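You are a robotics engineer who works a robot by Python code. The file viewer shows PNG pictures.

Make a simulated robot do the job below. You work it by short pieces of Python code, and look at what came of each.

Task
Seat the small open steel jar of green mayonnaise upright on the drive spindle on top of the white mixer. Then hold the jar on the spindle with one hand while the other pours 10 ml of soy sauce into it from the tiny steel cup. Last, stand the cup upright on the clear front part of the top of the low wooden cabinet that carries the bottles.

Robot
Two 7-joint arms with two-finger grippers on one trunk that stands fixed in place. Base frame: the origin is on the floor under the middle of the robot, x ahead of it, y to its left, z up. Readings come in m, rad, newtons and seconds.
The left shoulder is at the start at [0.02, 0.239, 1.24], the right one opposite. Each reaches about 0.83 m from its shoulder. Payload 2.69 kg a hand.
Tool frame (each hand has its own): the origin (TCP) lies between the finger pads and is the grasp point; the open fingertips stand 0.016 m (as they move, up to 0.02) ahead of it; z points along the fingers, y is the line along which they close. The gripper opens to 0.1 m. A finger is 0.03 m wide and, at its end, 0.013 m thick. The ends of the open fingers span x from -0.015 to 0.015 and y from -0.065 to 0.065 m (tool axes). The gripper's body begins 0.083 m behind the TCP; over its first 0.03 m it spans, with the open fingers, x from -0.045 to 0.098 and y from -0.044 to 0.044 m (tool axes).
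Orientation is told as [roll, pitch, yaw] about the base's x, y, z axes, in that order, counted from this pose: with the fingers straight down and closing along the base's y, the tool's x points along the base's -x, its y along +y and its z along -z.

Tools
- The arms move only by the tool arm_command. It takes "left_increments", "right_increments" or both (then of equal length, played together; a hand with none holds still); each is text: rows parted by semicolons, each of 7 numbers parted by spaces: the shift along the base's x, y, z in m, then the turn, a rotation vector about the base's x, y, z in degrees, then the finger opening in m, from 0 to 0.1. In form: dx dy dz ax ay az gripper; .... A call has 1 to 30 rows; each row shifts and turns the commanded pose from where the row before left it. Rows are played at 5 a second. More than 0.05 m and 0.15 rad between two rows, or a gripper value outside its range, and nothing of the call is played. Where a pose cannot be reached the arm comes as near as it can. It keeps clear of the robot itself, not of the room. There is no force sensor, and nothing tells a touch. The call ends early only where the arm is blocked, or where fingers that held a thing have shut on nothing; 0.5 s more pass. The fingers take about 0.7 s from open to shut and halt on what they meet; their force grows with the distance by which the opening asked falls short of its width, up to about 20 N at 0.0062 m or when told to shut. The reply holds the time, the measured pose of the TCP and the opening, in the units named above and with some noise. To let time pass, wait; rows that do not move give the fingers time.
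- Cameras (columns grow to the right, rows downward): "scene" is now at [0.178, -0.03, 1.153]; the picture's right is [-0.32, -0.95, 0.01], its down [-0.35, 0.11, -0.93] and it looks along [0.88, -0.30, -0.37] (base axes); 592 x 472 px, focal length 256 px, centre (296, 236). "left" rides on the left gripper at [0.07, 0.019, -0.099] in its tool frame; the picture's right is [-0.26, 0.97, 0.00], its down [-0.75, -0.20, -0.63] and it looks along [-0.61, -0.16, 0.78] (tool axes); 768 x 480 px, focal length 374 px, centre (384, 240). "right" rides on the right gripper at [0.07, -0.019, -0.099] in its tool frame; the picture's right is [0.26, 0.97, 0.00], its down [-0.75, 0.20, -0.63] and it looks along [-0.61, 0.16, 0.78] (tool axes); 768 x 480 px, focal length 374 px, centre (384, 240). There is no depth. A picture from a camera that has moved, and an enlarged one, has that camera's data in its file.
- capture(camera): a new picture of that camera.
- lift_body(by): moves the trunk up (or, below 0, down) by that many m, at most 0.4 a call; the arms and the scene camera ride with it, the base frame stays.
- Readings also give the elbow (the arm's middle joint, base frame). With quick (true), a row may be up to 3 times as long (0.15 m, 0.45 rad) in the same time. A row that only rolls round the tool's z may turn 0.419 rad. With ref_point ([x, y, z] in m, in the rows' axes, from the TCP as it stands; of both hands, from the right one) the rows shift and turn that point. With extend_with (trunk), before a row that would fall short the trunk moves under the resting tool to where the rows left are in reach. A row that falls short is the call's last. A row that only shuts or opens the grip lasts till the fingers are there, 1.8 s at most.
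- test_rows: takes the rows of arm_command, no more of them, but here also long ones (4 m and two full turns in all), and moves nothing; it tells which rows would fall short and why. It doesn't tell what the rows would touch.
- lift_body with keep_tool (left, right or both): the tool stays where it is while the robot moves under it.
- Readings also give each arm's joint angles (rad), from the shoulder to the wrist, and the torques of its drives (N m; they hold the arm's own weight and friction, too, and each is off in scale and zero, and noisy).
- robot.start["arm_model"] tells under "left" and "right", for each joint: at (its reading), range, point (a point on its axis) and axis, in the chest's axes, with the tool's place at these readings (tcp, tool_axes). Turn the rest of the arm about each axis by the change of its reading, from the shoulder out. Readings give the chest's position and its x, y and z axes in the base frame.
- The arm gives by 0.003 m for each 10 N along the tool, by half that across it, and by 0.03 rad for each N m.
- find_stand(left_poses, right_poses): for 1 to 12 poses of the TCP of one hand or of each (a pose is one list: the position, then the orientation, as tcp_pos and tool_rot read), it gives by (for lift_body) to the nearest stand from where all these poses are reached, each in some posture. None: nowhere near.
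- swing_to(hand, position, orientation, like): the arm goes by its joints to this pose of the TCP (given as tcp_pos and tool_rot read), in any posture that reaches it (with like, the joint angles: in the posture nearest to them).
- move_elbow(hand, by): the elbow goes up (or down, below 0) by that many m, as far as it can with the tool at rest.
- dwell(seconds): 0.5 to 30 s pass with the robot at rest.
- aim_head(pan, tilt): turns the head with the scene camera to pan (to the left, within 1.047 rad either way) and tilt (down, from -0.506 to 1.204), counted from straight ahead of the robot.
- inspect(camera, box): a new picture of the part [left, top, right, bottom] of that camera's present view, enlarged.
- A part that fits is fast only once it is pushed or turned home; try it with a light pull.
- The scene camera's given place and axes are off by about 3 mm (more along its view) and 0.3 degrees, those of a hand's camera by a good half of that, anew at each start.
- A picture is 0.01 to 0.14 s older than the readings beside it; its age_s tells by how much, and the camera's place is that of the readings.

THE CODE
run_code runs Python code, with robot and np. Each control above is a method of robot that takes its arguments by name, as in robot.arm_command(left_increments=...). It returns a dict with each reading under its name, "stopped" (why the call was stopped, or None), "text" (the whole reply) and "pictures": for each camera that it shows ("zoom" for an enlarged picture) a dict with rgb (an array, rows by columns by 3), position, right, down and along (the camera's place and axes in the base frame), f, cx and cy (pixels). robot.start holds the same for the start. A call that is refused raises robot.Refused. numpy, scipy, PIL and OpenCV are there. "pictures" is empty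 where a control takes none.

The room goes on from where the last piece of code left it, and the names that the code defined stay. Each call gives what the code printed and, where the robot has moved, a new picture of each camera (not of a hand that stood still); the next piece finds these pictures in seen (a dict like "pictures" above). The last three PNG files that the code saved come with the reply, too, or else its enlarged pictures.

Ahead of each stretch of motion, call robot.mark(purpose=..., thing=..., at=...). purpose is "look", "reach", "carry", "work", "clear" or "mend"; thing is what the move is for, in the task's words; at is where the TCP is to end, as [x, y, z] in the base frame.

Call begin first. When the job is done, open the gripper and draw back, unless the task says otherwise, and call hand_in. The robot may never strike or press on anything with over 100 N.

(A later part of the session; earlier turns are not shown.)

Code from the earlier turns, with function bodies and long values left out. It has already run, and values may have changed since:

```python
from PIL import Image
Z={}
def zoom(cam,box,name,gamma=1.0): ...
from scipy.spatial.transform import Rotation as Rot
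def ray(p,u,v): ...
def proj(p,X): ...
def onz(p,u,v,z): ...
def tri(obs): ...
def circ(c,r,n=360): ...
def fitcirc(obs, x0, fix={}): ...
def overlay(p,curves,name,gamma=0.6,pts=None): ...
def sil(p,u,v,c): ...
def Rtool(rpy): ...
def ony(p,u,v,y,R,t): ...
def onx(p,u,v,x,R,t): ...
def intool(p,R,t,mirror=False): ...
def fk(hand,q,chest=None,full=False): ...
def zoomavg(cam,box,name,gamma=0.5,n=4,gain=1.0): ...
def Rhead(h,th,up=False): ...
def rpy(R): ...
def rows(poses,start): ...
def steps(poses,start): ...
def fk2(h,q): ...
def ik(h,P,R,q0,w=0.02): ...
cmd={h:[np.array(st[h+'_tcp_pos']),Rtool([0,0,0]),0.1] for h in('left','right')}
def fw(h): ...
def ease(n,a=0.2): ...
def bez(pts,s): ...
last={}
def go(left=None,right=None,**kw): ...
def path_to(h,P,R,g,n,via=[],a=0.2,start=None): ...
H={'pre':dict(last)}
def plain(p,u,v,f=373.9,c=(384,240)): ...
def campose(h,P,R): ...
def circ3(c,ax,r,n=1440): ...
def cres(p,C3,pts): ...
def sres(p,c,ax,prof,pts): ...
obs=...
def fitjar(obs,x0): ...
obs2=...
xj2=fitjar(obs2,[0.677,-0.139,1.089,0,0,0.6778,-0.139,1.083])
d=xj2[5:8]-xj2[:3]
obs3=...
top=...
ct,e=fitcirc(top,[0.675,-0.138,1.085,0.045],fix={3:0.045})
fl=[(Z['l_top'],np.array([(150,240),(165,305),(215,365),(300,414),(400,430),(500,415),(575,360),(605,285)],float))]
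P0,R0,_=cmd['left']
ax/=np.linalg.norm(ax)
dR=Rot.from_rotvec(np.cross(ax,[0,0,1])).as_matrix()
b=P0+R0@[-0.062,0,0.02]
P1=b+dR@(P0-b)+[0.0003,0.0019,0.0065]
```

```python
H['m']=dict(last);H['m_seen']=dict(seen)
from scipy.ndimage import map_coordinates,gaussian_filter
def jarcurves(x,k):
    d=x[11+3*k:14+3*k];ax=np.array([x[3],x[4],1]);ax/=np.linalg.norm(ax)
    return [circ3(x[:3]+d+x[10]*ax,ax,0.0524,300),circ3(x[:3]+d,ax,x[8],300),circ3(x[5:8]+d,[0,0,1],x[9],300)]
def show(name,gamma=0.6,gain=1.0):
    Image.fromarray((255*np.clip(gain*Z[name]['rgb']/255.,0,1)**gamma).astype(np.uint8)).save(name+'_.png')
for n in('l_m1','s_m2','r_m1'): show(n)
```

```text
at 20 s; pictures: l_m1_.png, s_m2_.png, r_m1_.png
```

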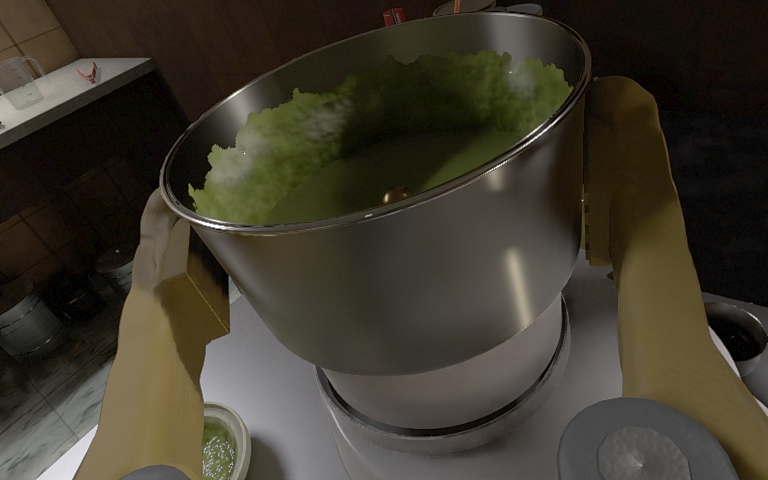

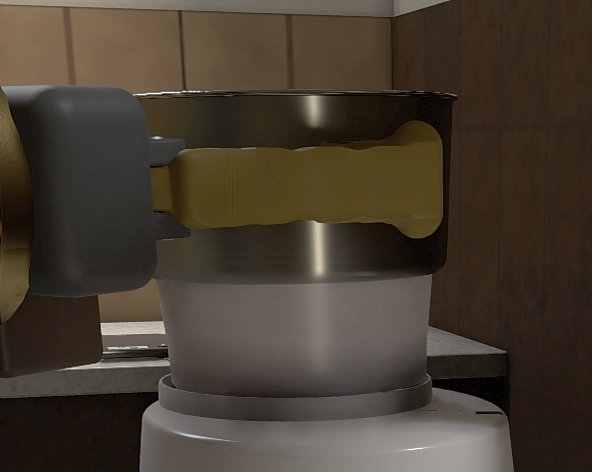

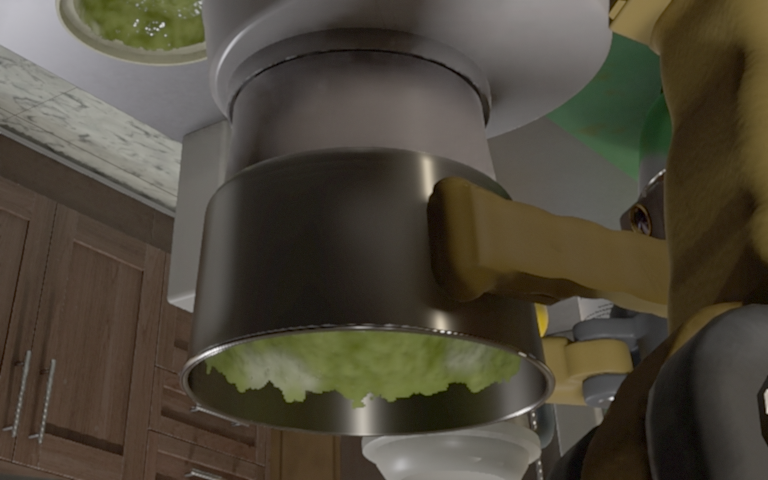

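```python
P0,R0,_=cmd['left']
ax=np.array([np.radians(0.2),np.radians(0.7),1]);ax/=np.linalg.norm(ax)
dR=Rot.from_rotvec(np.cross(ax,[0,0,1])).as_matrix()
b=P0+R0@[-0.062,0,0.02]
P1=b+dR@(P0-b)+[0.0001,0.0012,0.002]
go(left=path_to('left',P1,dR@R0,0.088,3,via=[P0+[0,0,0.002]],a=0.3))
def look3(t):
    zoomavg('scene',[230,106,305,188],'s_'+t+'2',0.6,n=2)
    zoomavg('left',[200,60,560,420],'l_'+t+'1',0.6,n=2)
    zoomavg('right',[330,300,520,470],'r_'+t+'1',0.6,n=3)
    zoomavg('scene',[238,160,298,190],'s_'+t+'3',0.6,n=2)
    zoomavg('left',[315,275,535,415],'l_'+t+'3',0.6,n=2)
    zoomavg('right',[360,305,475,360],'r_'+t+'3',0.6,n=3)
    for a,b,c in(('s','2','3'),('l','1','3'),('r','1','3')):
        im=np.vstack([Z[f'{a}_{t}{b}']['rgb'],Z[f'{a}_{t}{c}']['rgb']])
        Image.fromarray((255*(im/255.)**0.6).astype(np.uint8)).save(f'{a}_{t}_both.png')
look3('n')
```

```text
time_s: 21.3
left_tcp_pos: [0.6657, -0.1214, 1.146]
left_tool_rot: [-2.449, 1.553, -0.22]
left_opening: 0.0996
left_joint angles: [1.257, 0.187, 1.82, 1.206, 0.18, 0.066, 1.007]
left_joint torques: [20.54, -1.26, 9.45, 2.99, -0.17, -1.02, -0.01]
left_elbow: [0.3304, 0.2695, 1.1462]
right_tcp_pos: [0.5396, -0.3451, 1.1694]
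right_tool_rot: [0.003, -0.142, 0.611]
right_opening: 0.1
right_joint angles: [2.574, 0.311, -0.01, 1.431, -0.176, -1.007, -0.721]
right_joint torques: [15.09, -4.28, 2.59, -5.03, -0.01, 0.11, 0.11]
right_elbow: [0.2086, -0.3362, 1.4821]
left joints allow a turn about the tool's z of: [5.585, -3.142]
trunk travel left (down, up): [-0.466, 0.224]
chest position: [0.0221, -0.0001, 1.2391]
chest axes: [[0.9998, 0.0, -0.0178], [0.0, 1.0, 0.0], [0.0178, 0.0, 0.9998]]
head pan, tilt: [-0.326, 0.361]
stopped None
left err [-0.0022  0.0002  0.0007] [-0.0015  0.0054 -0.0047]
right err [-0.0004 -0.0001 -0.0006] [ 0.0038 -0.0002  0.0006]
s_n2 1476.7 460.0 748.3 0.4053791609406016
l_n1 498.5 389.3 240.0 0.5832736545138889
r_n1 1055.6 268.2 -169.4 1.607451246438369
s_n3 2531.3 572.3 837.9 0.4068554120858146
l_n3 1281.8 243.4 -120.0 0.3995849609375
r_n3 2496.8 160.3 -377.7 2.220119479388694
at 21 s; pictures: scene, left, s_n_both.png, l_n_both.png, r_n_both.png
```

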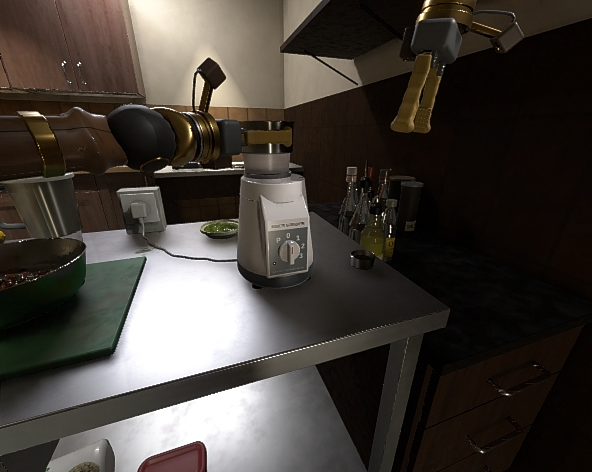

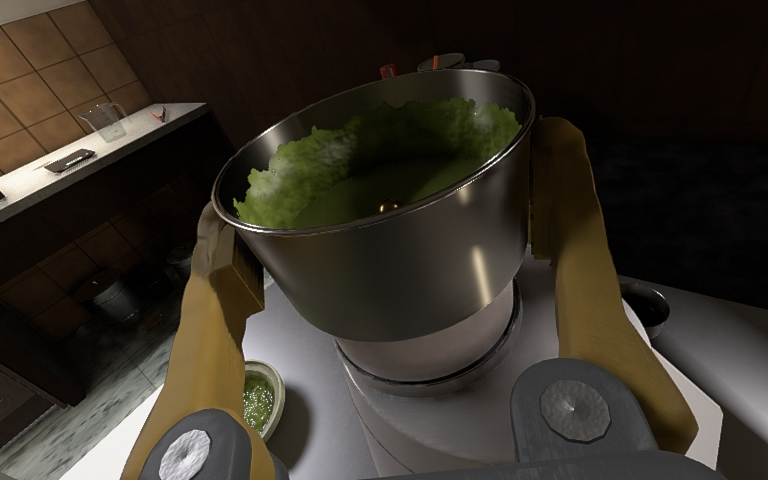

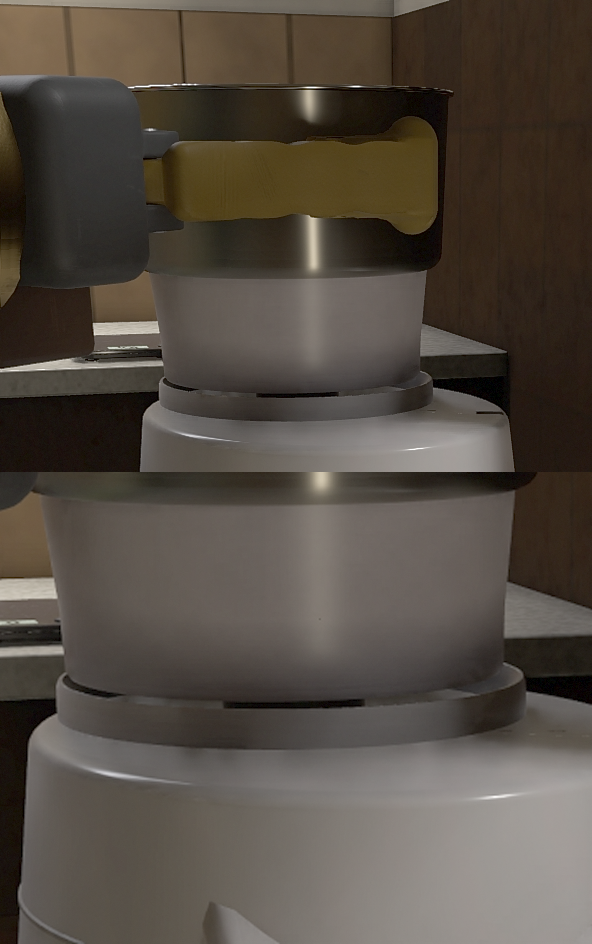

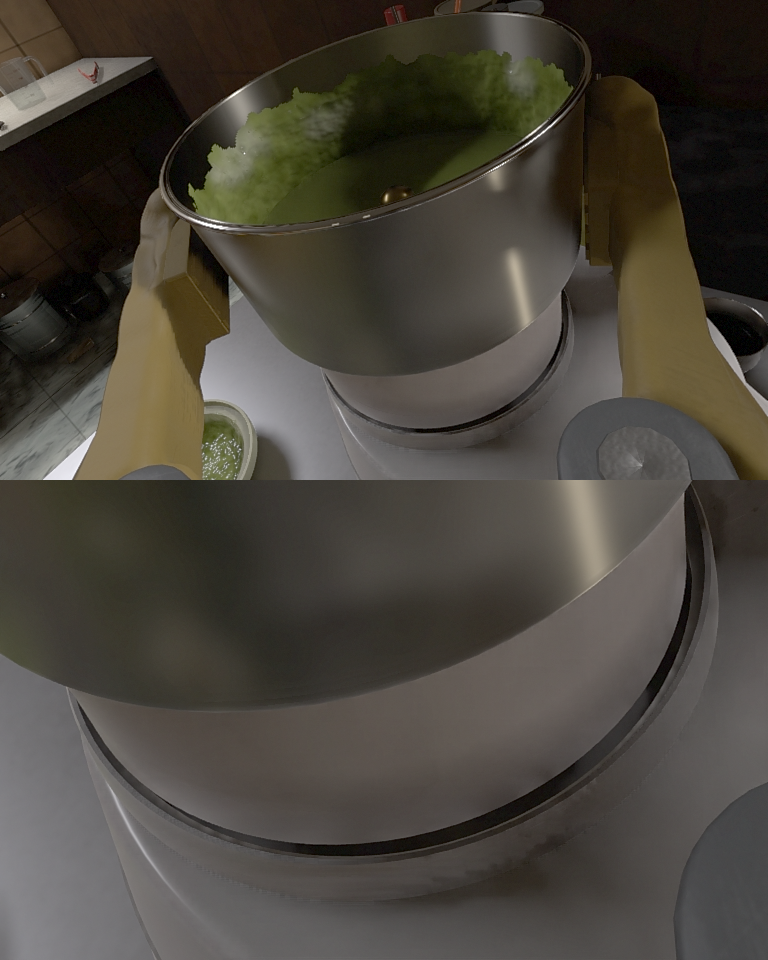

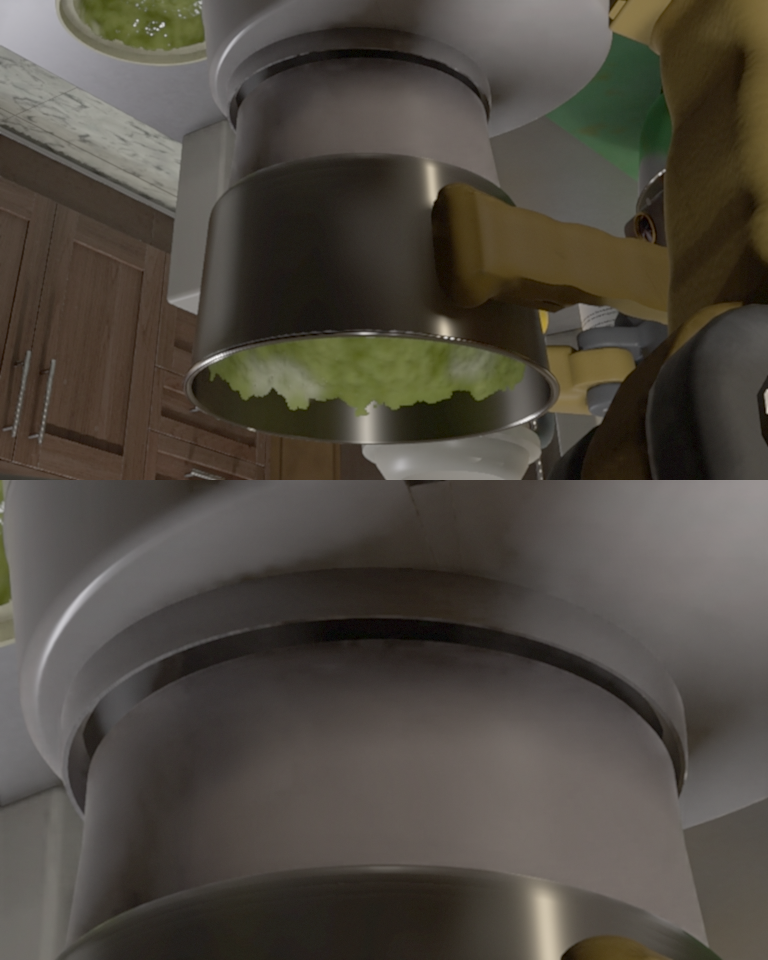

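```python
H['n']=dict(last)
P0,R0,_=cmd['left']
P1=P0+[0.0003,-0.0008,-0.004]
robot.mark(purpose='carry',thing='jar onto the drive spindle of the white mixer',at=(P1+[0,0,-0.005]).round(3).tolist())
go(left=path_to('left',P1,R0,0.088,3,via=[P0+[0.0003,-0.0008,-0.001]],a=0.3))
look3('o')
```

```text
time_s: 22.0
left_tcp_pos: [0.6654, -0.1214, 1.1438]
left_tool_rot: [-2.531, 1.549, -0.302]
left_opening: 0.0996
left_joint angles: [1.248, 0.182, 1.826, 1.197, 0.176, 0.059, 1.002]
left_joint torques: [17.31, -1.66, 6.72, 1.69, -0.12, -0.54, 0.01]
left_elbow: [0.3291, 0.2718, 1.143]
right_tcp_pos: [0.5391, -0.345, 1.1697]
right_tool_rot: [0.003, -0.142, 0.611]
right_opening: 0.1
right_joint angles: [2.574, 0.311, -0.01, 1.431, -0.176, -1.007, -0.721]
right_joint torques: [14.65, -4.28, 2.34, -5.09, -0.05, 0.08, 0.11]
right_elbow: [0.2086, -0.3362, 1.4821]
left joints allow a turn about the tool's z of: [6.283, -3.142]
trunk travel left (down, up): [-0.466, 0.224]
chest position: [0.0215, -0.0, 1.2392]
chest axes: [[0.9999, 0.0, -0.0172], [0.0, 1.0, 0.0], [0.0172, 0.0, 0.9999]]
head pan, tilt: [-0.326, 0.361]
stopped None
left err [-0.0028  0.001   0.0025] [-0.0041  0.002  -0.0047]
right err [-0.0009  0.     -0.0003] [ 0.0038 -0.0002  0.0006]
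s_o2 1476.7 460.0 748.3 0.40509047182776
l_o1 498.5 389.3 240.0 0.6960575810185186
r_o1 1055.6 268.2 -169.4 0.869615305761701
s_o3 2531.3 572.3 837.9 0.4072997785921515
l_o3 1281.8 243.4 -120.0 0.40410517939814816
r_o3 2496.8 160.3 -377.7 1.6649904901365142
at 22 s; pictures: scene, left, s_o_both.png, l_o_both.png, r_o_both.png
```

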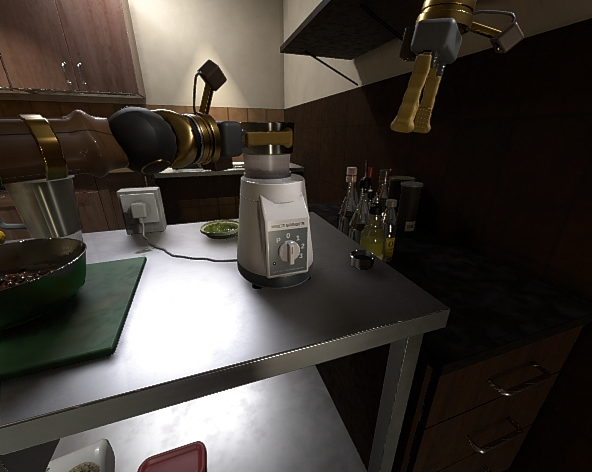

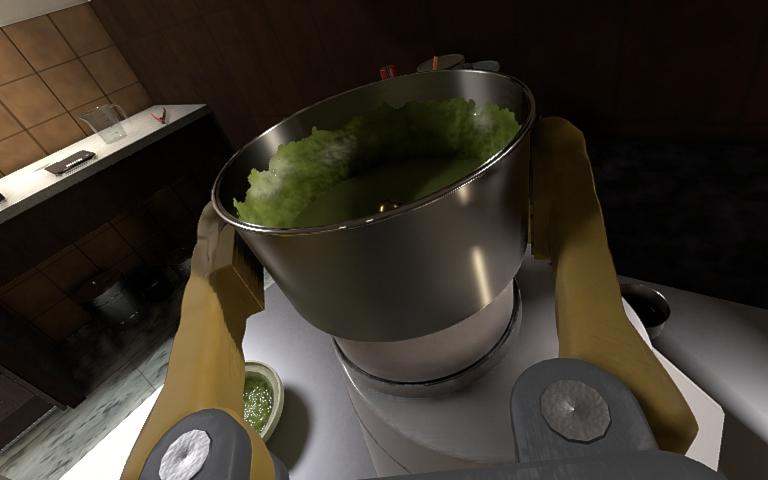

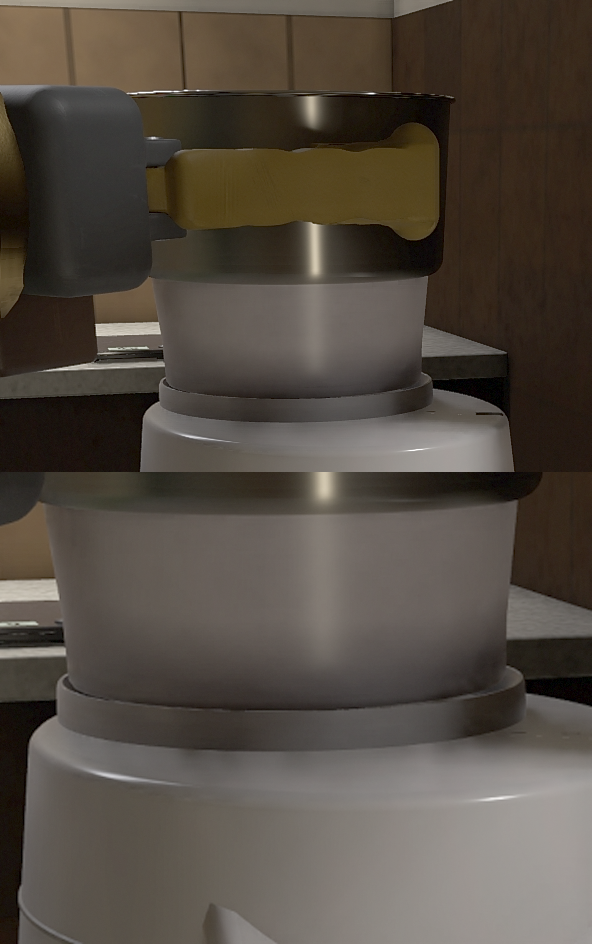

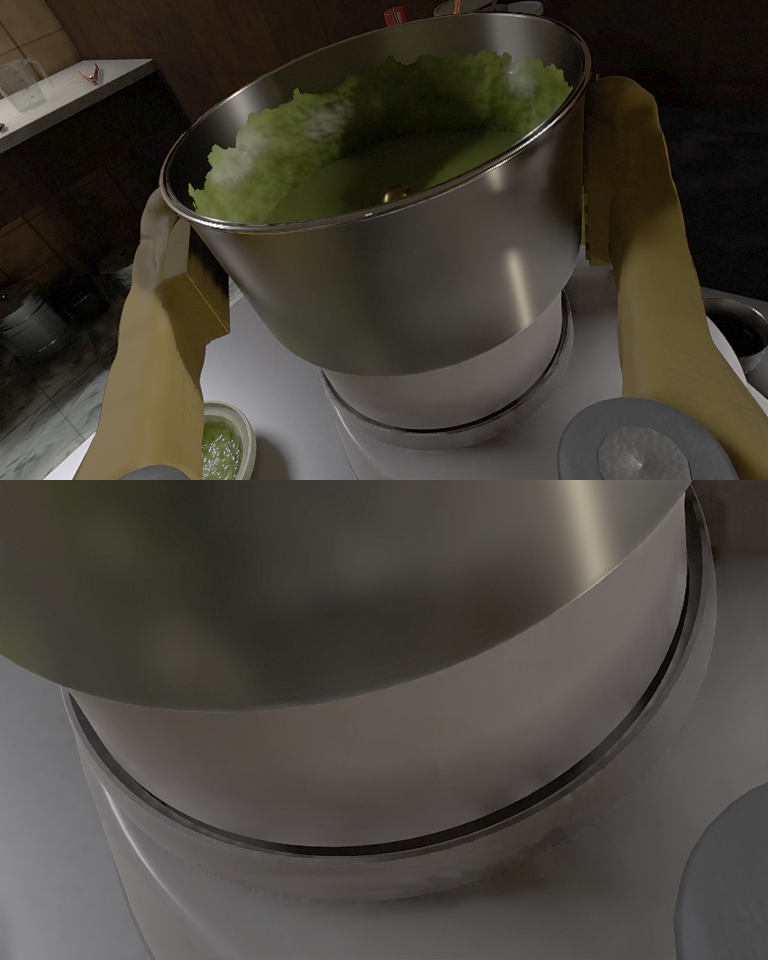

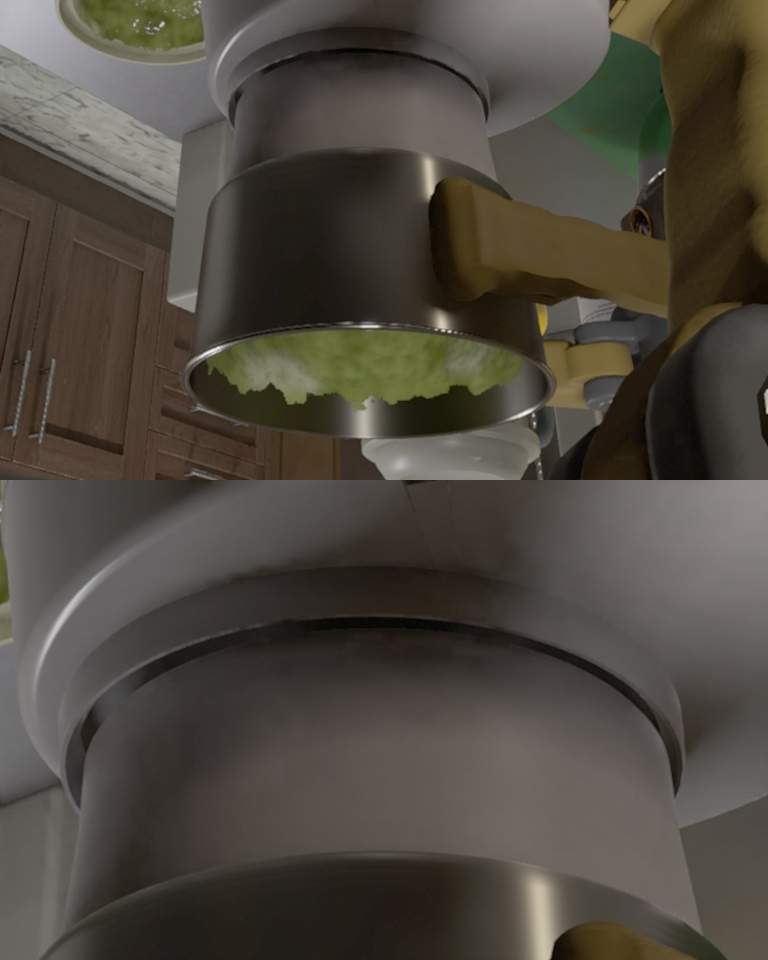

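```python
H['o']=dict(last)
def twist(deg,d,n):
    P0,R0,g=cmd['left'];c=P0+R0@[0,0,0.020];out=[]
    for s in ease(n,0.25):
        Q=Rot.from_rotvec([0,0,np.radians(deg)*s]).as_matrix()
        out.append((c+Q@(P0-c)+np.array(d)*min(1,2*s),Q@R0,g))
    return out
print(robot.test_rows(left_increments=rows(twist(-30,[0,0,-0.006],10),cmd['left']))['text'])
pl=twist(-16,[0.0005,-0.0006,-0.002],7)
t=robot.test_rows(left_increments=rows(pl,cmd['left']))['text'];print(t)
if t.startswith('every'):
    robot.mark(purpose='work',thing='jar onto the drive spindle of the white mixer',at=pl[-1][0].round(3).tolist())
    go(left=pl)
    look3('p')
```

```text
left hand would fall short: row 8 (row 8: the arm is stretched; short by 0.002 m and 0.052 rad; no clear posture reaches the last pose from here; it does with the tool turned by [-0.017, 0.0, 0.524] rad about the base axes; with extend_with the robot looks for a place from which the rows are in reach)
every row is in reach
time_s: 23.9
left_tcp_pos: [0.6714, -0.1211, 1.1431]
left_tool_rot: [-2.762, 1.553, -0.811]
left_opening: 0.0993
left_joint angles: [1.428, 0.122, 1.538, 0.866, 0.239, -0.466, 1.208]
left_joint torques: [18.2, 0.32, 4.97, -1.3, -0.05, 0.01, -0.24]
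left_elbow: [0.3396, 0.2481, 1.19]
right_tcp_pos: [0.5372, -0.3453, 1.1702]
right_tool_rot: [0.003, -0.143, 0.611]
right_opening: 0.1
right_joint angles: [2.574, 0.311, -0.01, 1.431, -0.176, -1.007, -0.721]
right_joint torques: [15.29, -4.39, 2.16, -4.87, -0.02, 0.03, 0.1]
right_elbow: [0.2086, -0.3362, 1.4821]
left joints allow a turn about the tool's z of: [4.712, -1.92]
trunk travel left (down, up): [-0.466, 0.224]
chest position: [0.0205, 0.0008, 1.2396]
chest axes: [[0.9999, 0.0, -0.017], [0.0, 1.0, 0.0001], [0.017, -0.0001, 0.9999]]
head pan, tilt: [-0.326, 0.361]
stopped None
left err [-0.0022 -0.0009  0.0038] [-0.0043  0.009  -0.0035]
right err [-0.0028 -0.0003  0.0002] [ 0.0044 -0.0011  0.0006]
s_p2 1476.7 460.0 748.3 0.4050672096885021
l_p1 498.5 389.3 240.0 1.2010963722511574
r_p1 1055.6 268.2 -169.4 3.2885089116072863
s_p3 2531.3 572.3 837.9 0.4059863624217438
l_p3 1281.8 243.4 -120.0 1.9452989366319444
r_p3 2496.8 160.3 -377.7 0.5892182726180121
at 24 s; pictures: scene, left, s_p_both.png, l_p_both.png, r_p_both.png
```

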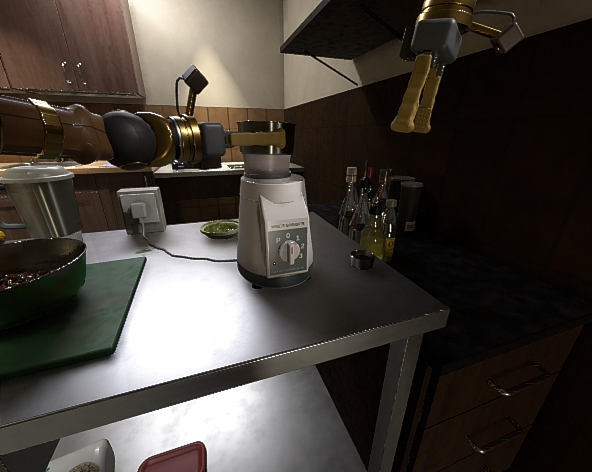

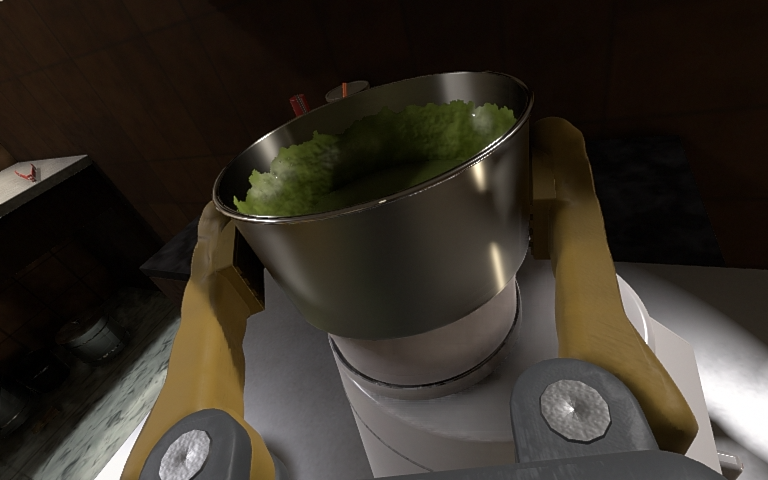

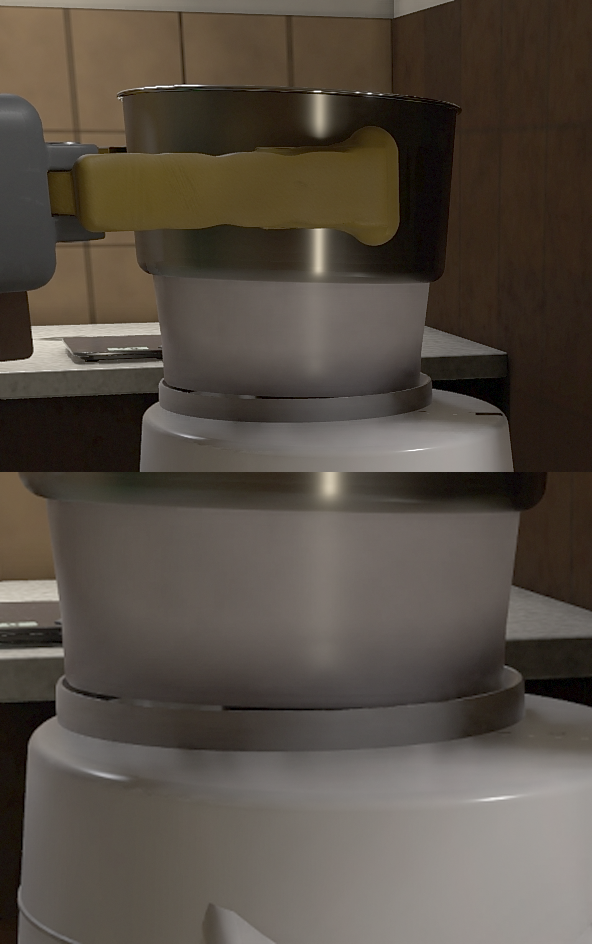

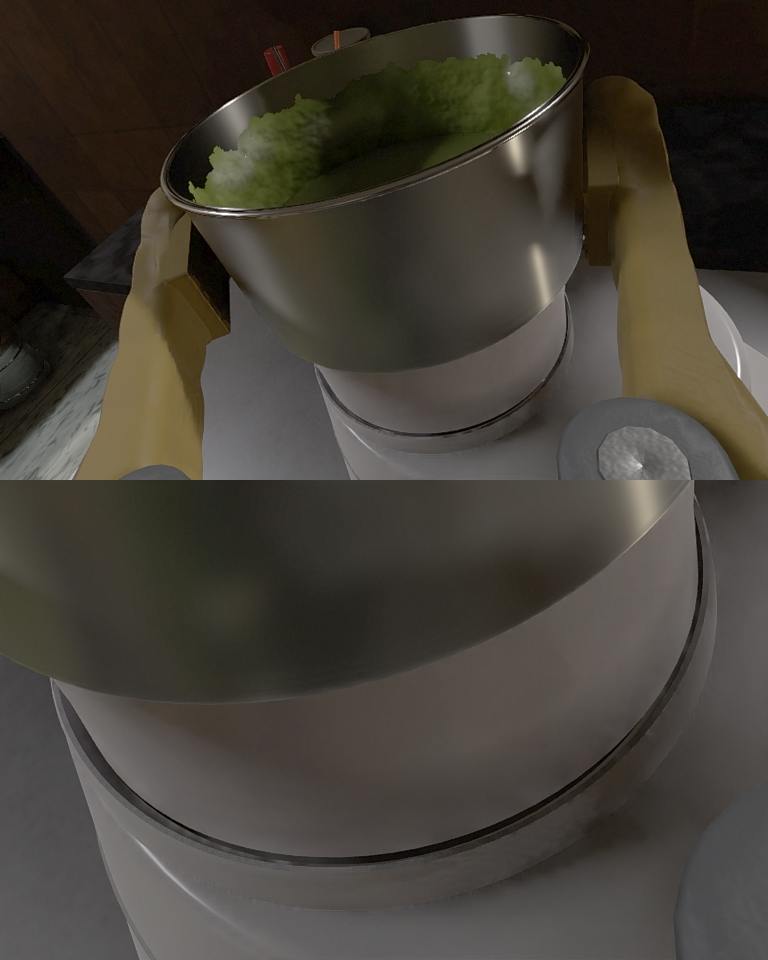

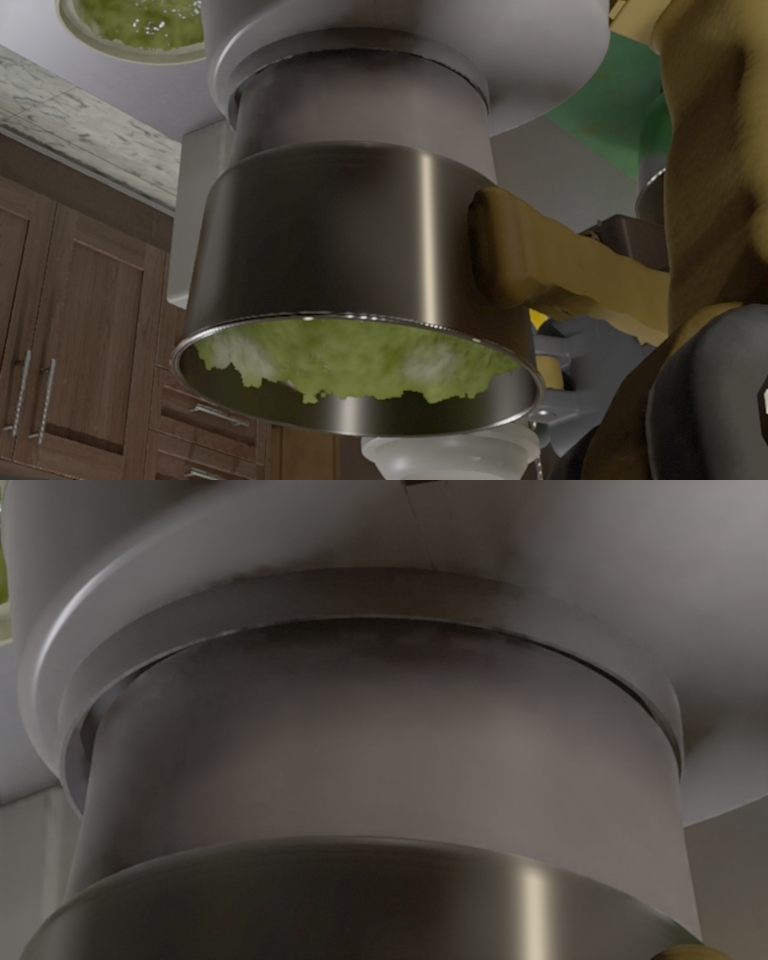

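```python
H['p']=dict(last)
obs5={'left':dict(rim=[(Z['l_p1'],[(164,183),(182,143),(230,100),(300,62),(380,34),(450,19),(520,16),(560,25),(586,55),(572,84),(530,119),(470,153),(400,182),(320,203),(250,213),(195,209)])],
   base=[(Z['l_p3'],[(130,305),(190,350),(260,372),(340,377),(420,365),(500,339),(580,294),(640,233),(680,165)])],
   ring=[(Z['l_p3'],[(70,245),(115,305),(180,353),(260,382),(340,387),(420,376),(500,349),(580,304),(645,243),(690,170)])]),
 'right':dict(rim=[(Z['r_p1'],[(173,362),(195,338),(250,320),(330,316),(410,323),(480,340),(525,362),(542,388),(520,411),(470,426),(380,435),(290,426),(210,401)])],
  ring=[(Z['r_p3'],[(75,240),(130,190),(220,156),(300,141),(380,137),(470,144),(560,169),(640,217)])],skirt=[(Z['r_p3'],[(92,300),(84,340),(683,320),(688,350)])],ringsil=[(Z['r_p3'],[(60,285)])]),
 'scene':dict(ring=[(Z['s_p3'],[(100,228),(160,234),(230,238),(300,238),(400,234),(470,226)])],ringsil=[(Z['s_p3'],[(56,212),(525,208)])],
  base=[(Z['s_p3'],[(80,218),(130,227),(200,233),(260,236)])],
  rim=[(Z['s_p2'],[(180,88),(300,91),(400,96)])],skirt=[(Z['s_p3'],[(65,200),(63,150),(504,200),(507,150)])],rimsil=[(Z['s_p2'],[(117,95),(462,108)])])}
xj5=fitjar(obs5,[0.675,-0.138,1.082,0.02,-0.03,0.6778,-0.139,1.083])
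zoomavg('scene',[240,170,270,184],'s_p4',0.5,n=3,gain=1.5)
zoomavg('scene',[266,170,296,184],'s_p5',0.5,n=3,gain=1.5)
zoomavg('left',[325,330,465,410],'l_p4',0.5,n=3,gain=1.5)
```

```text
base [ 0.6759 -0.1383  1.0812] tilt deg [ 1.63 -2.11] ring [ 0.6772 -0.1401  1.0825] diff [ 0.0013 -0.0018  0.0013] [0.0417 0.0445 0.0852] [ 0.0024 -0.001   0.0008 -0.0006  0.001  -0.002  -0.0074 -0.0001  0.0027] rms 1.12
s_p4 4104.8 952.0 1180.0 0.5476413137585479
s_p5 4104.8 536.0 1180.0 0.5441327388773071
l_p4 2050.9 323.7 -473.1 2.1504057237097642
at 24 s; pictures: s_p4.png, s_p5.png, l_p4.png
```

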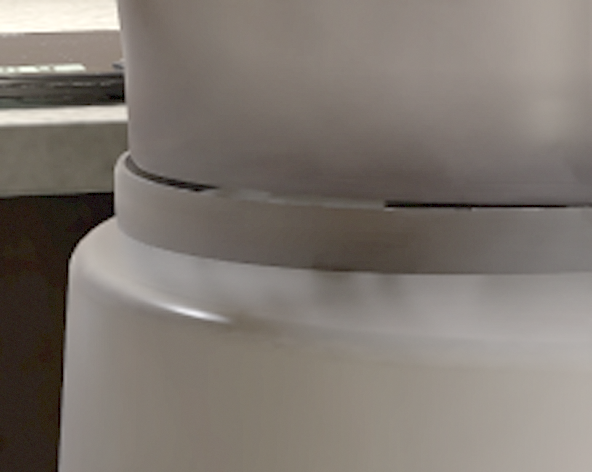

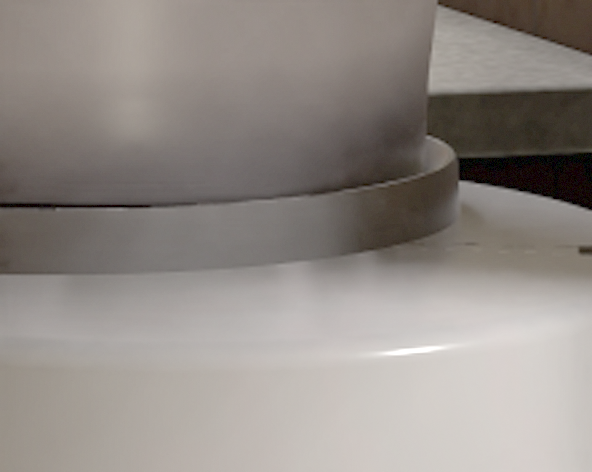

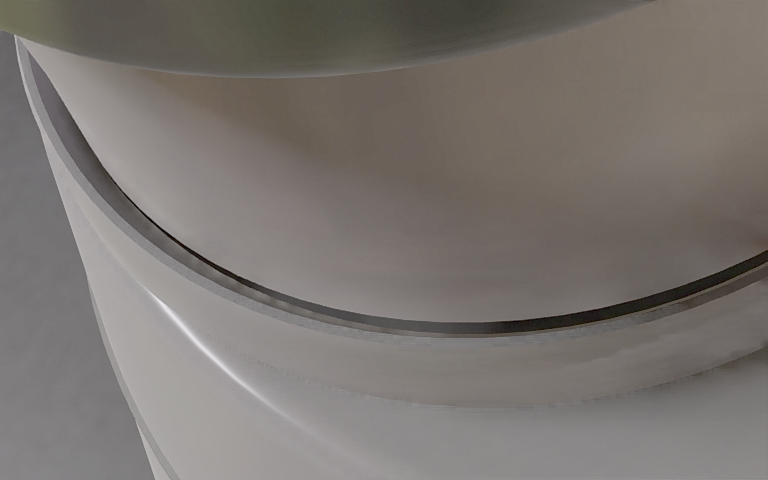

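```python
P0,R0,_=cmd['left']
u=np.array([0.59,-0.81,0])
P1=P0+0.0028*u+[0,0,0.0032]
robot.mark(purpose='mend',thing='jar on the drive spindle',at=P1.round(3).tolist())
go(left=path_to('left',P1,R0,0.088,4,via=[P0+[0,0,0.003]+0.0005*u],a=0.3))
look3('q')
```

```text
time_s: 24.8
left_tcp_pos: [0.6714, -0.1218, 1.1439]
left_tool_rot: [-2.36, 1.557, -0.411]
left_opening: 0.0993
left_joint angles: [1.433, 0.115, 1.529, 0.853, 0.237, -0.471, 1.215]
left_joint torques: [21.29, -0.01, 6.66, -1.51, 0.46, 0.2, -0.18]
left_elbow: [0.3402, 0.2455, 1.1934]
right_tcp_pos: [0.5371, -0.3451, 1.1704]
right_tool_rot: [0.001, -0.142, 0.611]
right_opening: 0.1
right_joint angles: [2.573, 0.311, -0.01, 1.431, -0.176, -1.007, -0.721]
right_joint torques: [15.14, -4.37, 2.07, -5.36, -0.05, 0.13, 0.1]
right_elbow: [0.2086, -0.3362, 1.4821]
left joints allow a turn about the tool's z of: [4.712, -1.92]
trunk travel left (down, up): [-0.466, 0.224]
chest position: [0.0204, 0.0011, 1.2395]
chest axes: [[0.9999, 0.0, -0.0169], [0.0, 1.0, -0.0002], [0.0169, 0.0002, 0.9999]]
head pan, tilt: [-0.326, 0.361]
stopped None
left err [-0.0038  0.0007  0.0014] [ 0.0031  0.0086 -0.0055]
right err [-0.0029 -0.0001  0.0004] [ 0.0022 -0.0014  0.0003]
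s_q2 1476.7 460.0 748.3 0.40593268056191784
l_q1 498.5 389.3 240.0 0.42173620153356484
r_q1 1055.6 268.2 -169.4 2.664001956913267
s_q3 2531.3 572.3 837.9 0.4068882176668194
l_q3 1281.8 243.4 -120.0 0.5531674985532408
r_q3 2496.8 160.3 -377.7 0.5799607866035704
at 25 s; pictures: scene, left, s_q_both.png, l_q_both.png, r_q_both.png
```

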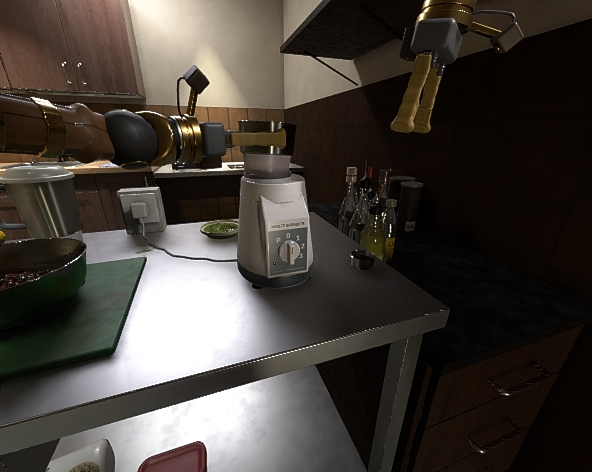

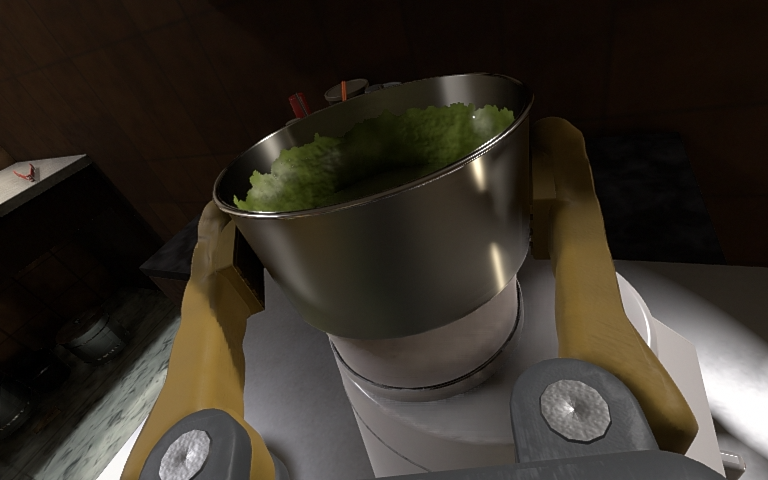

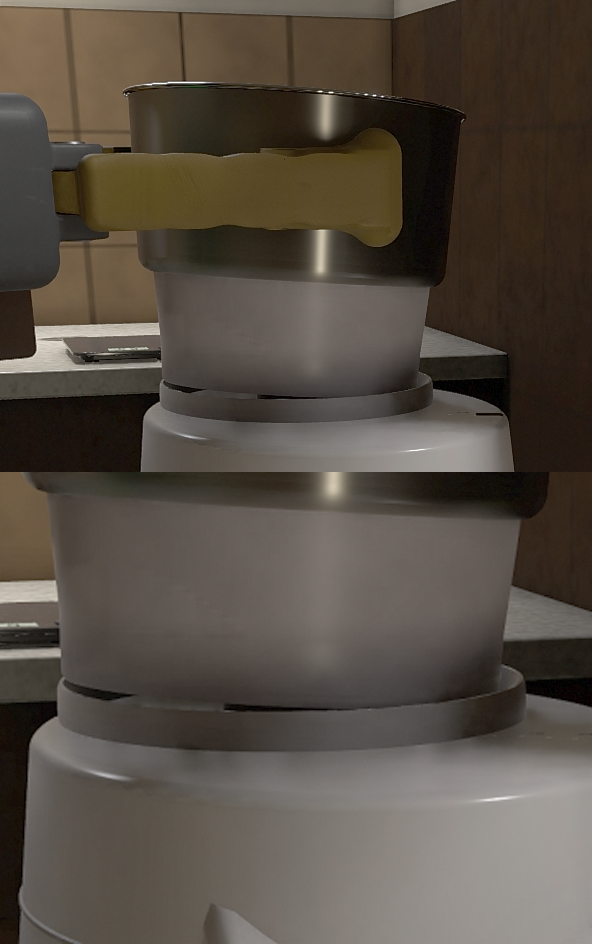

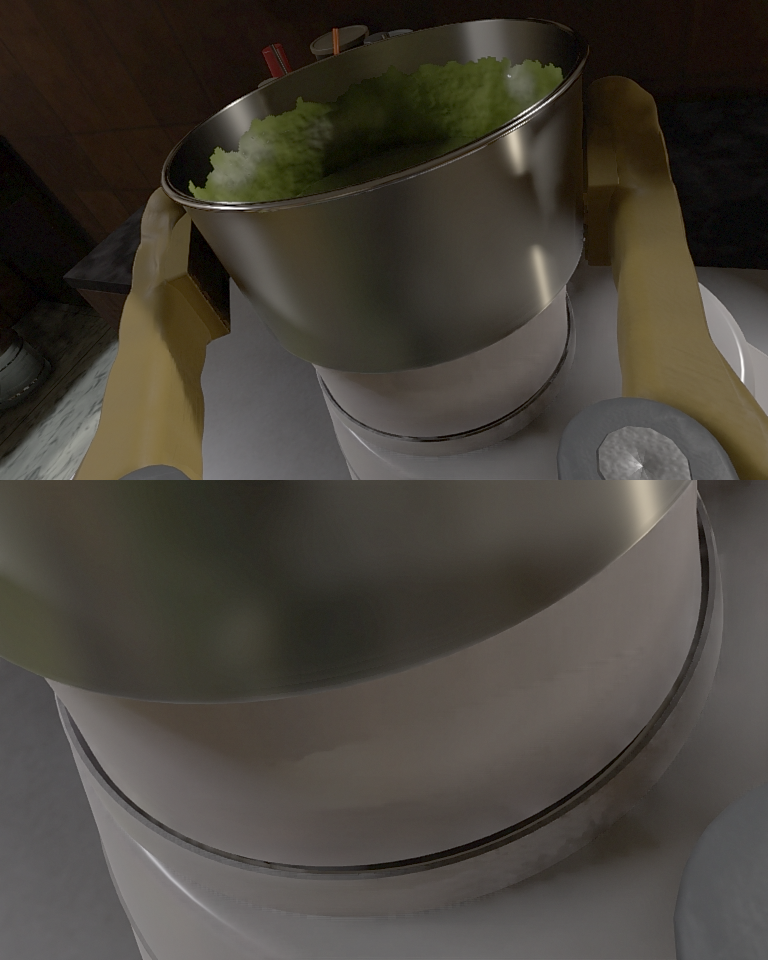

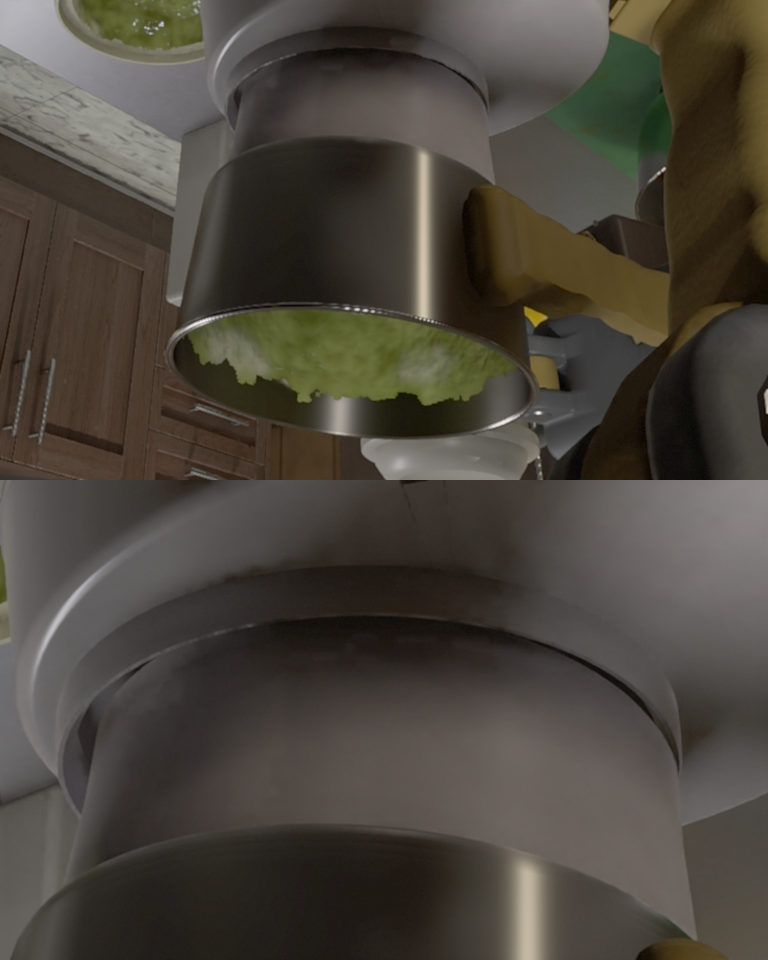

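```python
H['q']=dict(last)
P0,R0,g=cmd['left']
pl=[(P0-0.002*u,R0,g),(P0-0.0045*u+[0,0,0.0005],R0,g),(P0-0.0052*u+[0,0,0.003],R0,g),(P0-0.0045*u+[0,0,0.007],R0,g)]
Pa=pl[-1][0];c=Pa+R0@[0,0,0.020]
for s in ease(6,0.3):
    Q=Rot.from_rotvec([0,0,np.radians(24)*s]).as_matrix()
    pl.append((c+Q@(Pa-c)+(0.001*u+[0,0,0.005])*min(1,2*s),Q@R0,g))
robot.mark(purpose='mend',thing='jar on the drive spindle',at=pl[-1][0].round(3).tolist())
go(left=pl)
look3('r')
```

```text
time_s: 27.6
left_tcp_pos: [0.6635, -0.1255, 1.1555]
left_tool_rot: [-2.228, 1.553, 0.145]
left_opening: 0.0993
left_joint angles: [1.154, 0.136, 1.979, 1.295, 0.073, 0.302, 0.942]
left_joint torques: [19.75, -2.91, 8.75, 4.39, -0.5, -0.94, 0.05]
left_elbow: [0.3189, 0.2565, 1.1188]
right_tcp_pos: [0.5385, -0.3464, 1.1687]
right_tool_rot: [0.003, -0.142, 0.611]
right_opening: 0.1
right_joint angles: [2.574, 0.311, -0.01, 1.431, -0.176, -1.007, -0.721]
right_joint torques: [15.26, -4.63, 2.22, -5.08, -0.05, 0.09, 0.09]
right_elbow: [0.2086, -0.3362, 1.4821]
left joints allow a turn about the tool's z of: [4.887, -3.316]
trunk travel left (down, up): [-0.466, 0.224]
chest position: [0.0217, -0.0002, 1.2386]
chest axes: [[0.9998, 0.0, -0.0177], [0.0, 1.0, 0.0002], [0.0177, -0.0002, 0.9998]]
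head pan, tilt: [-0.326, 0.361]
stopped None
left err [-0.0028 -0.0012  0.001 ] [ 0.0017  0.0053 -0.0003]
right err [-0.0015 -0.0014 -0.0013] [ 0.0038 -0.0002  0.0006]
s_r2 1476.7 460.0 748.3 0.4034704725912353
l_r1 498.5 389.3 240.0 0.589207175925926
r_r1 1055.6 268.2 -169.4 2.10153428708093
s_r3 2531.3 572.3 837.9 0.40731469021988087
l_r3 1281.8 243.4 -120.0 2.229606119791667
r_r3 2496.8 160.3 -377.7 2.6630073159171346
at 28 s; pictures: scene, left, s_r_both.png, l_r_both.png, r_r_both.png
```

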